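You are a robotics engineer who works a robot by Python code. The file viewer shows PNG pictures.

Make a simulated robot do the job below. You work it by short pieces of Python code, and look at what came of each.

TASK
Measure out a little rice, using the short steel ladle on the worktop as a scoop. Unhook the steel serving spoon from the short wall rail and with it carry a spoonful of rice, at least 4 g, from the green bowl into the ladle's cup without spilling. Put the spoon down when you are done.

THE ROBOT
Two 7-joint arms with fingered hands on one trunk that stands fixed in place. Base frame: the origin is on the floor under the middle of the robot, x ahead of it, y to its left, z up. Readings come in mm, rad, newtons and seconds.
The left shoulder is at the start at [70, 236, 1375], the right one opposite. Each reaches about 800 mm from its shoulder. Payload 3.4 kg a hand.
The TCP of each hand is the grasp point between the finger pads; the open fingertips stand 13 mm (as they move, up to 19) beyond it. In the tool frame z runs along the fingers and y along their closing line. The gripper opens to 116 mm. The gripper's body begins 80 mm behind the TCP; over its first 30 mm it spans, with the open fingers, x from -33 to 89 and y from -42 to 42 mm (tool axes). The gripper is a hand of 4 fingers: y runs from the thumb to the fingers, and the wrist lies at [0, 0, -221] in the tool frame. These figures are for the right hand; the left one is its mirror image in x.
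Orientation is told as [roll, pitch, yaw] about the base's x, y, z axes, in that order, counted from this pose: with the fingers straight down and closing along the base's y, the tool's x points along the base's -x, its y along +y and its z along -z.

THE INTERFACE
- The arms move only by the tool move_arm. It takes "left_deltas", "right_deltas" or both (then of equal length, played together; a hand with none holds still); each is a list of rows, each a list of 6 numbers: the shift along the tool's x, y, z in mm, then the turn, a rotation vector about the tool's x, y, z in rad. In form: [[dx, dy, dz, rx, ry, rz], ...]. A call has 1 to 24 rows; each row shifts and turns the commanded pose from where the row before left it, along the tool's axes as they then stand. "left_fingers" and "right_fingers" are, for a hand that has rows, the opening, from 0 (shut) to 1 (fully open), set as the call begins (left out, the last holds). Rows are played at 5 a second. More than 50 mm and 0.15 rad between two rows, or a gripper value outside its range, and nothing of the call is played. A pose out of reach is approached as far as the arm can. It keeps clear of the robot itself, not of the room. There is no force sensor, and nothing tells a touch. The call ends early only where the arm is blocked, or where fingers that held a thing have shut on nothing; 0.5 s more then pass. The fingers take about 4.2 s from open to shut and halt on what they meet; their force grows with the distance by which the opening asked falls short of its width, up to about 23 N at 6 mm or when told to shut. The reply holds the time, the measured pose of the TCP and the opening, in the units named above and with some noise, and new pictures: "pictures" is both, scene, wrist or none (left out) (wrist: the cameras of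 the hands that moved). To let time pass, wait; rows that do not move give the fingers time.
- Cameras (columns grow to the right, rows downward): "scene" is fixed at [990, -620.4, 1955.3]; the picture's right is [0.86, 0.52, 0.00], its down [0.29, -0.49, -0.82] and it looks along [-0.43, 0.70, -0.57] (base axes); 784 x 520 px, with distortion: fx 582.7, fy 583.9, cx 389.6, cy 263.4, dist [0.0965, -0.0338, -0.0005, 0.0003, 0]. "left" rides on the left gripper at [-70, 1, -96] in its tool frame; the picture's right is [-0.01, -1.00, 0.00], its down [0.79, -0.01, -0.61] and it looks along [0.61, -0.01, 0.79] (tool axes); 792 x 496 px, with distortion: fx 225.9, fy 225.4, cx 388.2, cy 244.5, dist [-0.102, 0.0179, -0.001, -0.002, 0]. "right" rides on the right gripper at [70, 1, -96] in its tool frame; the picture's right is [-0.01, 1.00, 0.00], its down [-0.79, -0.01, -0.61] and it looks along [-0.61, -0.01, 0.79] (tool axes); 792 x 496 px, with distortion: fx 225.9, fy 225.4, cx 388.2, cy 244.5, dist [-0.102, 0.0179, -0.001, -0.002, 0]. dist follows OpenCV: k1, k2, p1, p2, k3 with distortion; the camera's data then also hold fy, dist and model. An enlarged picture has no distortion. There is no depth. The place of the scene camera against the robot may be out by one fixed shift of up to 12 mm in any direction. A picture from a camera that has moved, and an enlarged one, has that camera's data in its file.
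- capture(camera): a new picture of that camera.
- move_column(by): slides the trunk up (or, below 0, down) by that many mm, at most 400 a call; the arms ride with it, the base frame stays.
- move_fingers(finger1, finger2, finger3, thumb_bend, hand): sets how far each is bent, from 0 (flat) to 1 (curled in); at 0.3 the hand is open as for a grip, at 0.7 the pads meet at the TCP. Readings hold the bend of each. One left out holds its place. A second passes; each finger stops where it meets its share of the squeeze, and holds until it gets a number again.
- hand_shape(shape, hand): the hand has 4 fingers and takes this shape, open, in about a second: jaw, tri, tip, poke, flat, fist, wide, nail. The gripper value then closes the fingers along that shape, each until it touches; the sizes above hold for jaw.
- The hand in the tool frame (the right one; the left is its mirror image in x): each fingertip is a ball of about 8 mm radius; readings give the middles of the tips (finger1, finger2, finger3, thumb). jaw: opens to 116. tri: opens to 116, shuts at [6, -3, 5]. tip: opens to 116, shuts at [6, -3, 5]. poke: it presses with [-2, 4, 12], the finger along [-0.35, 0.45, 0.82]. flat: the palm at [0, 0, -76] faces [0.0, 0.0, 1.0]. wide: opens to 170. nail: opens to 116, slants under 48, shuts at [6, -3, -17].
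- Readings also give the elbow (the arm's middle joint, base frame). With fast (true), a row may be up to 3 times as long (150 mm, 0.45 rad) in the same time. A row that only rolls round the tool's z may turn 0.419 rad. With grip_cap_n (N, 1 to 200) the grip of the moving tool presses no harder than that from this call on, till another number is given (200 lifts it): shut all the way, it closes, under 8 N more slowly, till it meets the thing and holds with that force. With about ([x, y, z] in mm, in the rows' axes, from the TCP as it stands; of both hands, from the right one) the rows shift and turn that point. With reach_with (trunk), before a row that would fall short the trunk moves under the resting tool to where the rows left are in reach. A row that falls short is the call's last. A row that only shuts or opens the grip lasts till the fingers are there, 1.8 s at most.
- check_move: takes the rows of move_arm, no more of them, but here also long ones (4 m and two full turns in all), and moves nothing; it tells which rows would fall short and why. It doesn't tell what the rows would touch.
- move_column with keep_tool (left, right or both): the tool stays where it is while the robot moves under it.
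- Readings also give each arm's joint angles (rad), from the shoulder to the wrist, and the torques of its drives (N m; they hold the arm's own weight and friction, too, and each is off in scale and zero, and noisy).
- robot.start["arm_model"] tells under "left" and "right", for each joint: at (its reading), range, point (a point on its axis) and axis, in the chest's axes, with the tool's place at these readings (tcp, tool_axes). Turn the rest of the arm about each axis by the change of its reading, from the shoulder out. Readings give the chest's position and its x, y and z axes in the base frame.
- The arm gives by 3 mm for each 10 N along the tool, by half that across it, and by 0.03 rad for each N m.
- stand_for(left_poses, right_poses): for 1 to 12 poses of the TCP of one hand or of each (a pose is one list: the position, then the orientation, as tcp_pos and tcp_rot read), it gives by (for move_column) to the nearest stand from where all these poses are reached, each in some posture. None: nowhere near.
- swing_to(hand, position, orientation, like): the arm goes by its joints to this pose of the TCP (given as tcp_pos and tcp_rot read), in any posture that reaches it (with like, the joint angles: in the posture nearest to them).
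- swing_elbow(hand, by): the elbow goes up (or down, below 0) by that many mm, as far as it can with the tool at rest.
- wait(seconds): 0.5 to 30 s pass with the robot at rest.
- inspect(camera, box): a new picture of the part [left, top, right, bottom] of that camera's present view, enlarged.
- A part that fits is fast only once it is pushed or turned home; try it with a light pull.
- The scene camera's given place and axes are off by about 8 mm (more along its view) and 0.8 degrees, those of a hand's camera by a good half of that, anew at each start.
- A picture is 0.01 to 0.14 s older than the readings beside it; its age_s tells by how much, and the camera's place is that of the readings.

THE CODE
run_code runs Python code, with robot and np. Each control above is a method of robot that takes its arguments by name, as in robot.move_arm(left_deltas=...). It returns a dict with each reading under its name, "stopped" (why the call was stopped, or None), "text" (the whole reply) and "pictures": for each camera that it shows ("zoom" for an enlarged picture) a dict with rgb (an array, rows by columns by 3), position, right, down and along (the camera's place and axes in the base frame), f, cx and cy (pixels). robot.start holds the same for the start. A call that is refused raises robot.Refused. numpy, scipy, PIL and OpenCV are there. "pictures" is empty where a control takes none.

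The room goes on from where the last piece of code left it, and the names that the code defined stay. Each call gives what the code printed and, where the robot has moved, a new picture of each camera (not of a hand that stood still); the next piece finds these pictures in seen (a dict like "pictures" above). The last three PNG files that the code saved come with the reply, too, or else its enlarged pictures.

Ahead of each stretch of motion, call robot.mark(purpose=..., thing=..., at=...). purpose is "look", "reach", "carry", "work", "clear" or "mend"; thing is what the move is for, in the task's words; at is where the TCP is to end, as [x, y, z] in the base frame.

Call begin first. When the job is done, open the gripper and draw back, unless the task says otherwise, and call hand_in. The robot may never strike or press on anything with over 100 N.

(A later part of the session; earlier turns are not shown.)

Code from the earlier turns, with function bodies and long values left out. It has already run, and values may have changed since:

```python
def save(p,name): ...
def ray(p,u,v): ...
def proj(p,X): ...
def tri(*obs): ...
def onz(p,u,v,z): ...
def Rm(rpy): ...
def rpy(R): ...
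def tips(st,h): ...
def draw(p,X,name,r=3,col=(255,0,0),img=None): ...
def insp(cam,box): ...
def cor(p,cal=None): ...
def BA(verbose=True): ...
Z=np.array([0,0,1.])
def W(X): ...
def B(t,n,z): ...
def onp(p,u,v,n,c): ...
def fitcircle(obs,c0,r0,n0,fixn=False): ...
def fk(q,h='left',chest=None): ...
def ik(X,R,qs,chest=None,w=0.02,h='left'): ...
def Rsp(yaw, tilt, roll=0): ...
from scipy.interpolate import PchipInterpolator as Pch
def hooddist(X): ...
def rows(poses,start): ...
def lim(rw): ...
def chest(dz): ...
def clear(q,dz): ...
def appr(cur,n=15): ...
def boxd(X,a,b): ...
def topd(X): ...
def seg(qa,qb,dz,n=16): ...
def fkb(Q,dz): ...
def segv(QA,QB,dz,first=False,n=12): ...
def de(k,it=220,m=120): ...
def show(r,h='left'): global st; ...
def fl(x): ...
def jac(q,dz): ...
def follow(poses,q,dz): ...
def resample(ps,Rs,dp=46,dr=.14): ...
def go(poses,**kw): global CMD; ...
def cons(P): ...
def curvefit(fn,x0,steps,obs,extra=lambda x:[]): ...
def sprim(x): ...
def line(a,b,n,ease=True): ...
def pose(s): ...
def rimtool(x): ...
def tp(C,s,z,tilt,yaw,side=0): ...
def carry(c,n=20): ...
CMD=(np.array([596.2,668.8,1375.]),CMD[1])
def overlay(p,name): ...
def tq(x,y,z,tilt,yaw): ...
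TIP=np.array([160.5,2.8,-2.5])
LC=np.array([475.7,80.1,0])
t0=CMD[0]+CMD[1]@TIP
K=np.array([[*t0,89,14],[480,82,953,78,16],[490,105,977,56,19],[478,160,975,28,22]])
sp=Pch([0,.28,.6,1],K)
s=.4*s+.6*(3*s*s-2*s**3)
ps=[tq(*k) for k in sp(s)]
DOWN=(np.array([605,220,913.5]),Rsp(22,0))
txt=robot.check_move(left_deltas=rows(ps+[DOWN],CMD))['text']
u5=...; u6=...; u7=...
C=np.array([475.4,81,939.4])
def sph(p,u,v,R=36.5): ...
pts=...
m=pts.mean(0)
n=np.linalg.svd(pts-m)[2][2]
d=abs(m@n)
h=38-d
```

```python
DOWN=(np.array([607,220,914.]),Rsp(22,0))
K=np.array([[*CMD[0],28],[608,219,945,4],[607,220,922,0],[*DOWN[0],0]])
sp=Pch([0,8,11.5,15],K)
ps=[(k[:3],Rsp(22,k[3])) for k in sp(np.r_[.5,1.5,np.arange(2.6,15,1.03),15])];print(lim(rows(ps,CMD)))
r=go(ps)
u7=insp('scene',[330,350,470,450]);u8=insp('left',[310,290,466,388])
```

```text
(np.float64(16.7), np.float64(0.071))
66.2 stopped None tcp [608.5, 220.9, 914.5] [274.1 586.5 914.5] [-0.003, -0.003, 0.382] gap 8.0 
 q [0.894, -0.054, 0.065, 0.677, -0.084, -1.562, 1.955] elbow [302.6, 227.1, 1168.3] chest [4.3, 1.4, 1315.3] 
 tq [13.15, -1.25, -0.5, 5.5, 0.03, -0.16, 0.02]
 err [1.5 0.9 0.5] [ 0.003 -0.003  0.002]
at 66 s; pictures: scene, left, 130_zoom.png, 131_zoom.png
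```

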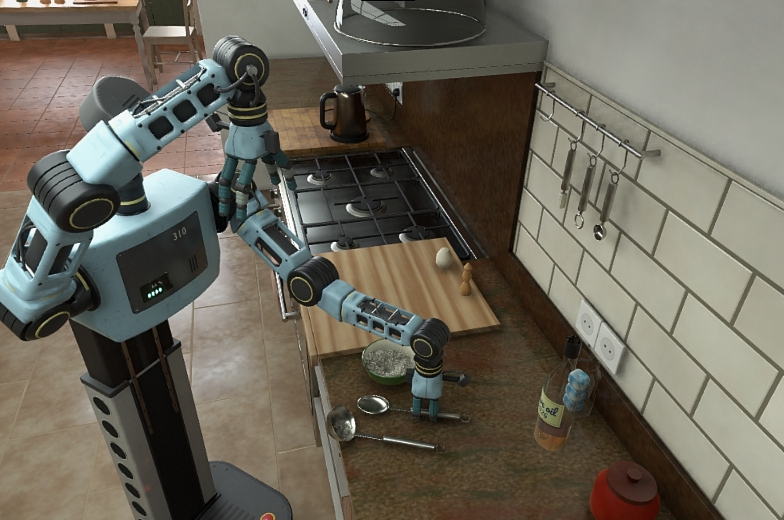

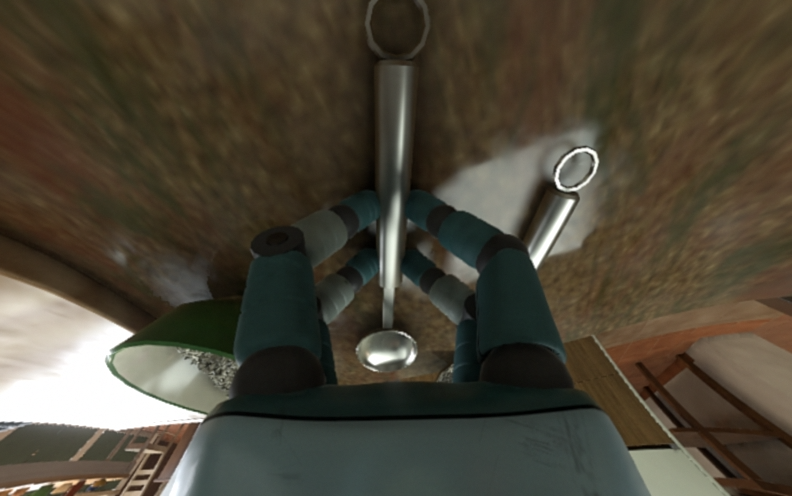

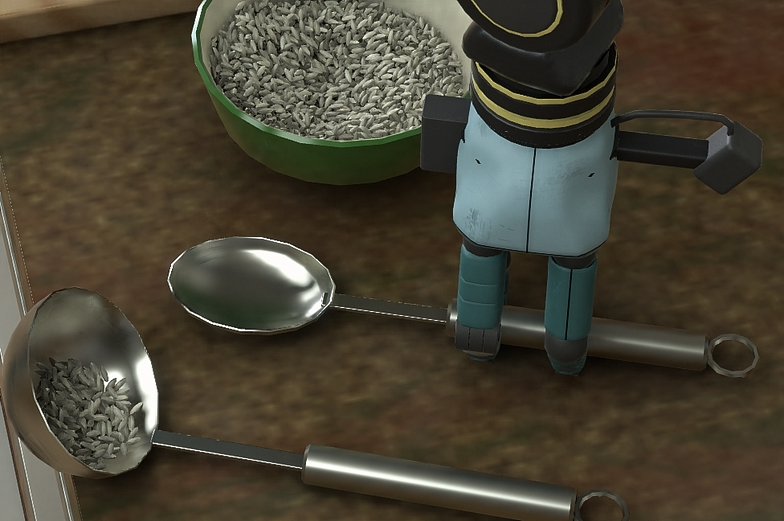

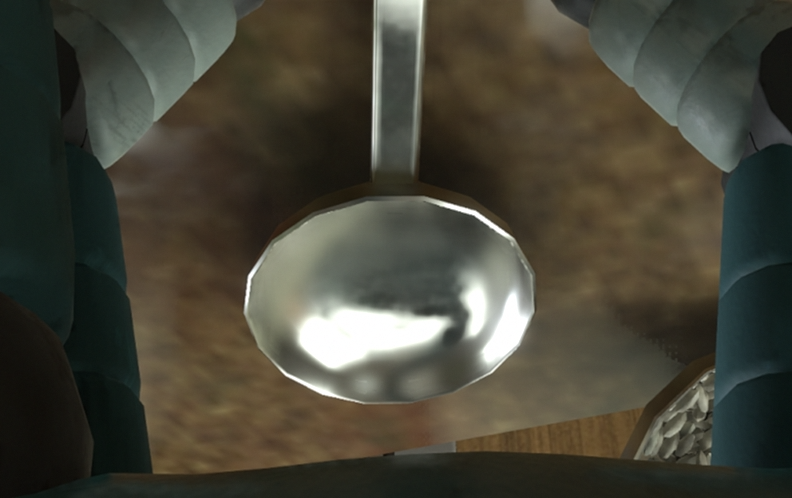

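```python
UP=(CMD[0]+np.array([-15,15,150.]),CMD[1]);mid=(CMD[0]+30*Z,CMD[1])
robot.mark(purpose='clear',thing='steel serving spoon',at=fl(UP[0].round()))
b=CMD
r=go([b]*5+[(b[0]+z*Z,b[1]) for z in (4,14,30,50,72)],left_fingers=0.32)
r=go(line(CMD,UP,6),left_fingers=1.0)
u7=insp('scene',[300,325,500,470]);u8=insp('left',[230,150,560,390]);u9=insp('right',[330,40,530,230])
```

```text
70.0 stopped None tcp [607.4, 220.0, 985.4] [273.9 585.1 985.4] [-0.003, -0.003, 0.382] gap 38.9 
 q [0.897, -0.066, 0.063, 0.911, -0.094, -1.798, 1.943] elbow [298.8, 221.7, 1168.5] chest [4.2, 1.1, 1315.3] 
 tq [13.95, -0.84, -0.31, 5.29, -0.01, -0.08, 0.02]
 err [ 0.4  0.  -0.6] [ 0.003 -0.003  0.002]
71.7 stopped None tcp [592.7, 235.5, 1064.8] [ 252.6  585.6 1064.8] [-0.006, -0.004, 0.383] gap 114.8 
 q [0.953, -0.206, 0.312, 1.129, -0.408, -2.002, 1.751] elbow [302.0, 189.1, 1180.3] chest [3.4, 1.1, 1315.9] 
 tq [13.91, -1.31, -2.21, 4.58, -0.04, 0.07, 0.01]
 err [0.7 0.5 0.8] [ 0.006 -0.004  0.001]
at 72 s; pictures: scene, left, 135_zoom.png, 136_zoom.png, 137_zoom.png
```

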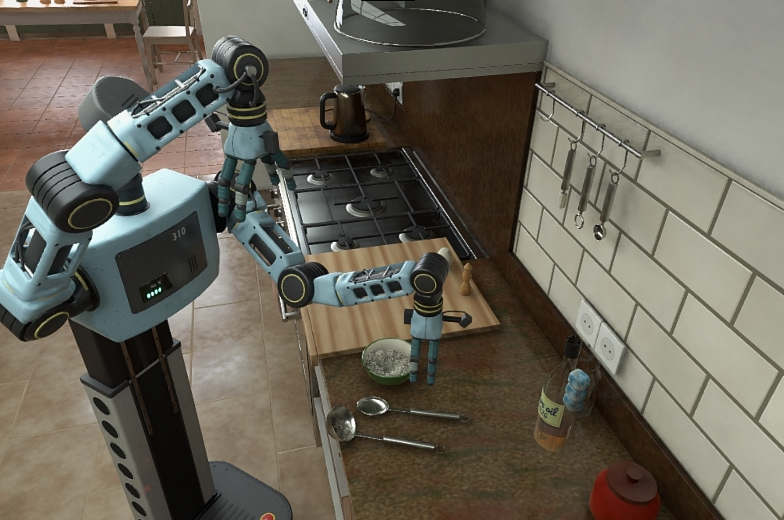

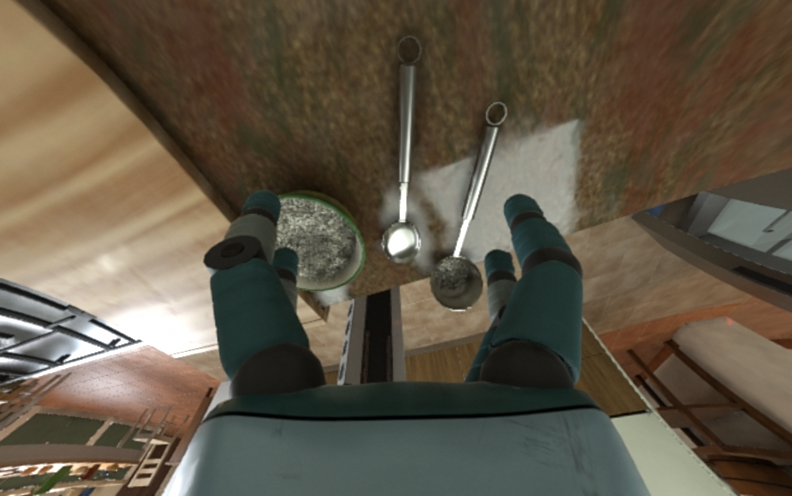

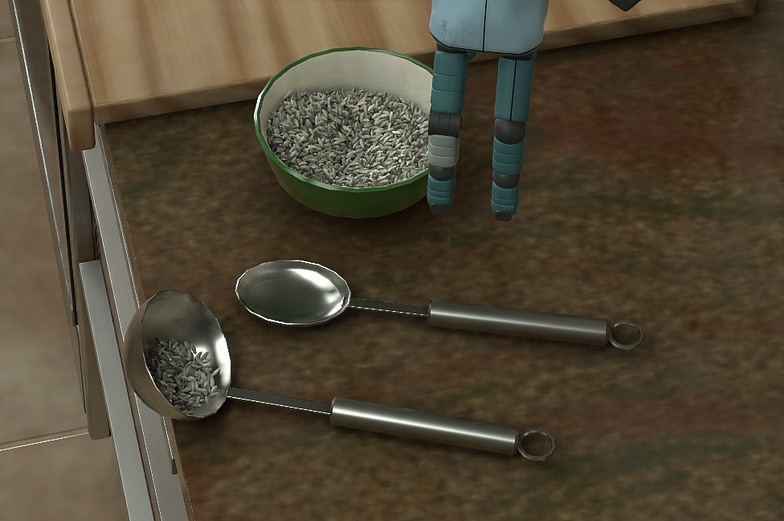

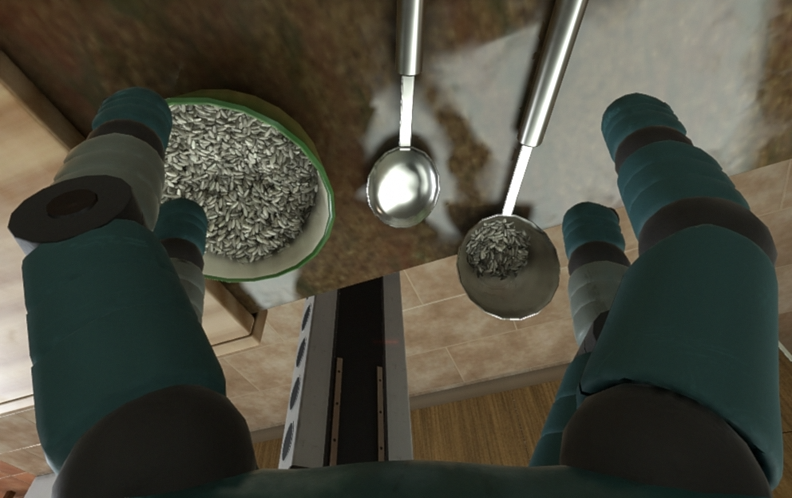

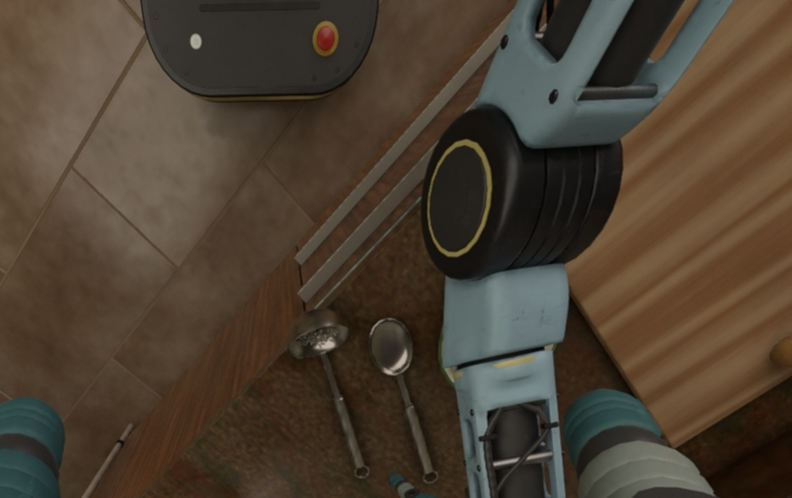

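Request:
hand_in()

```text
Handed in.
```

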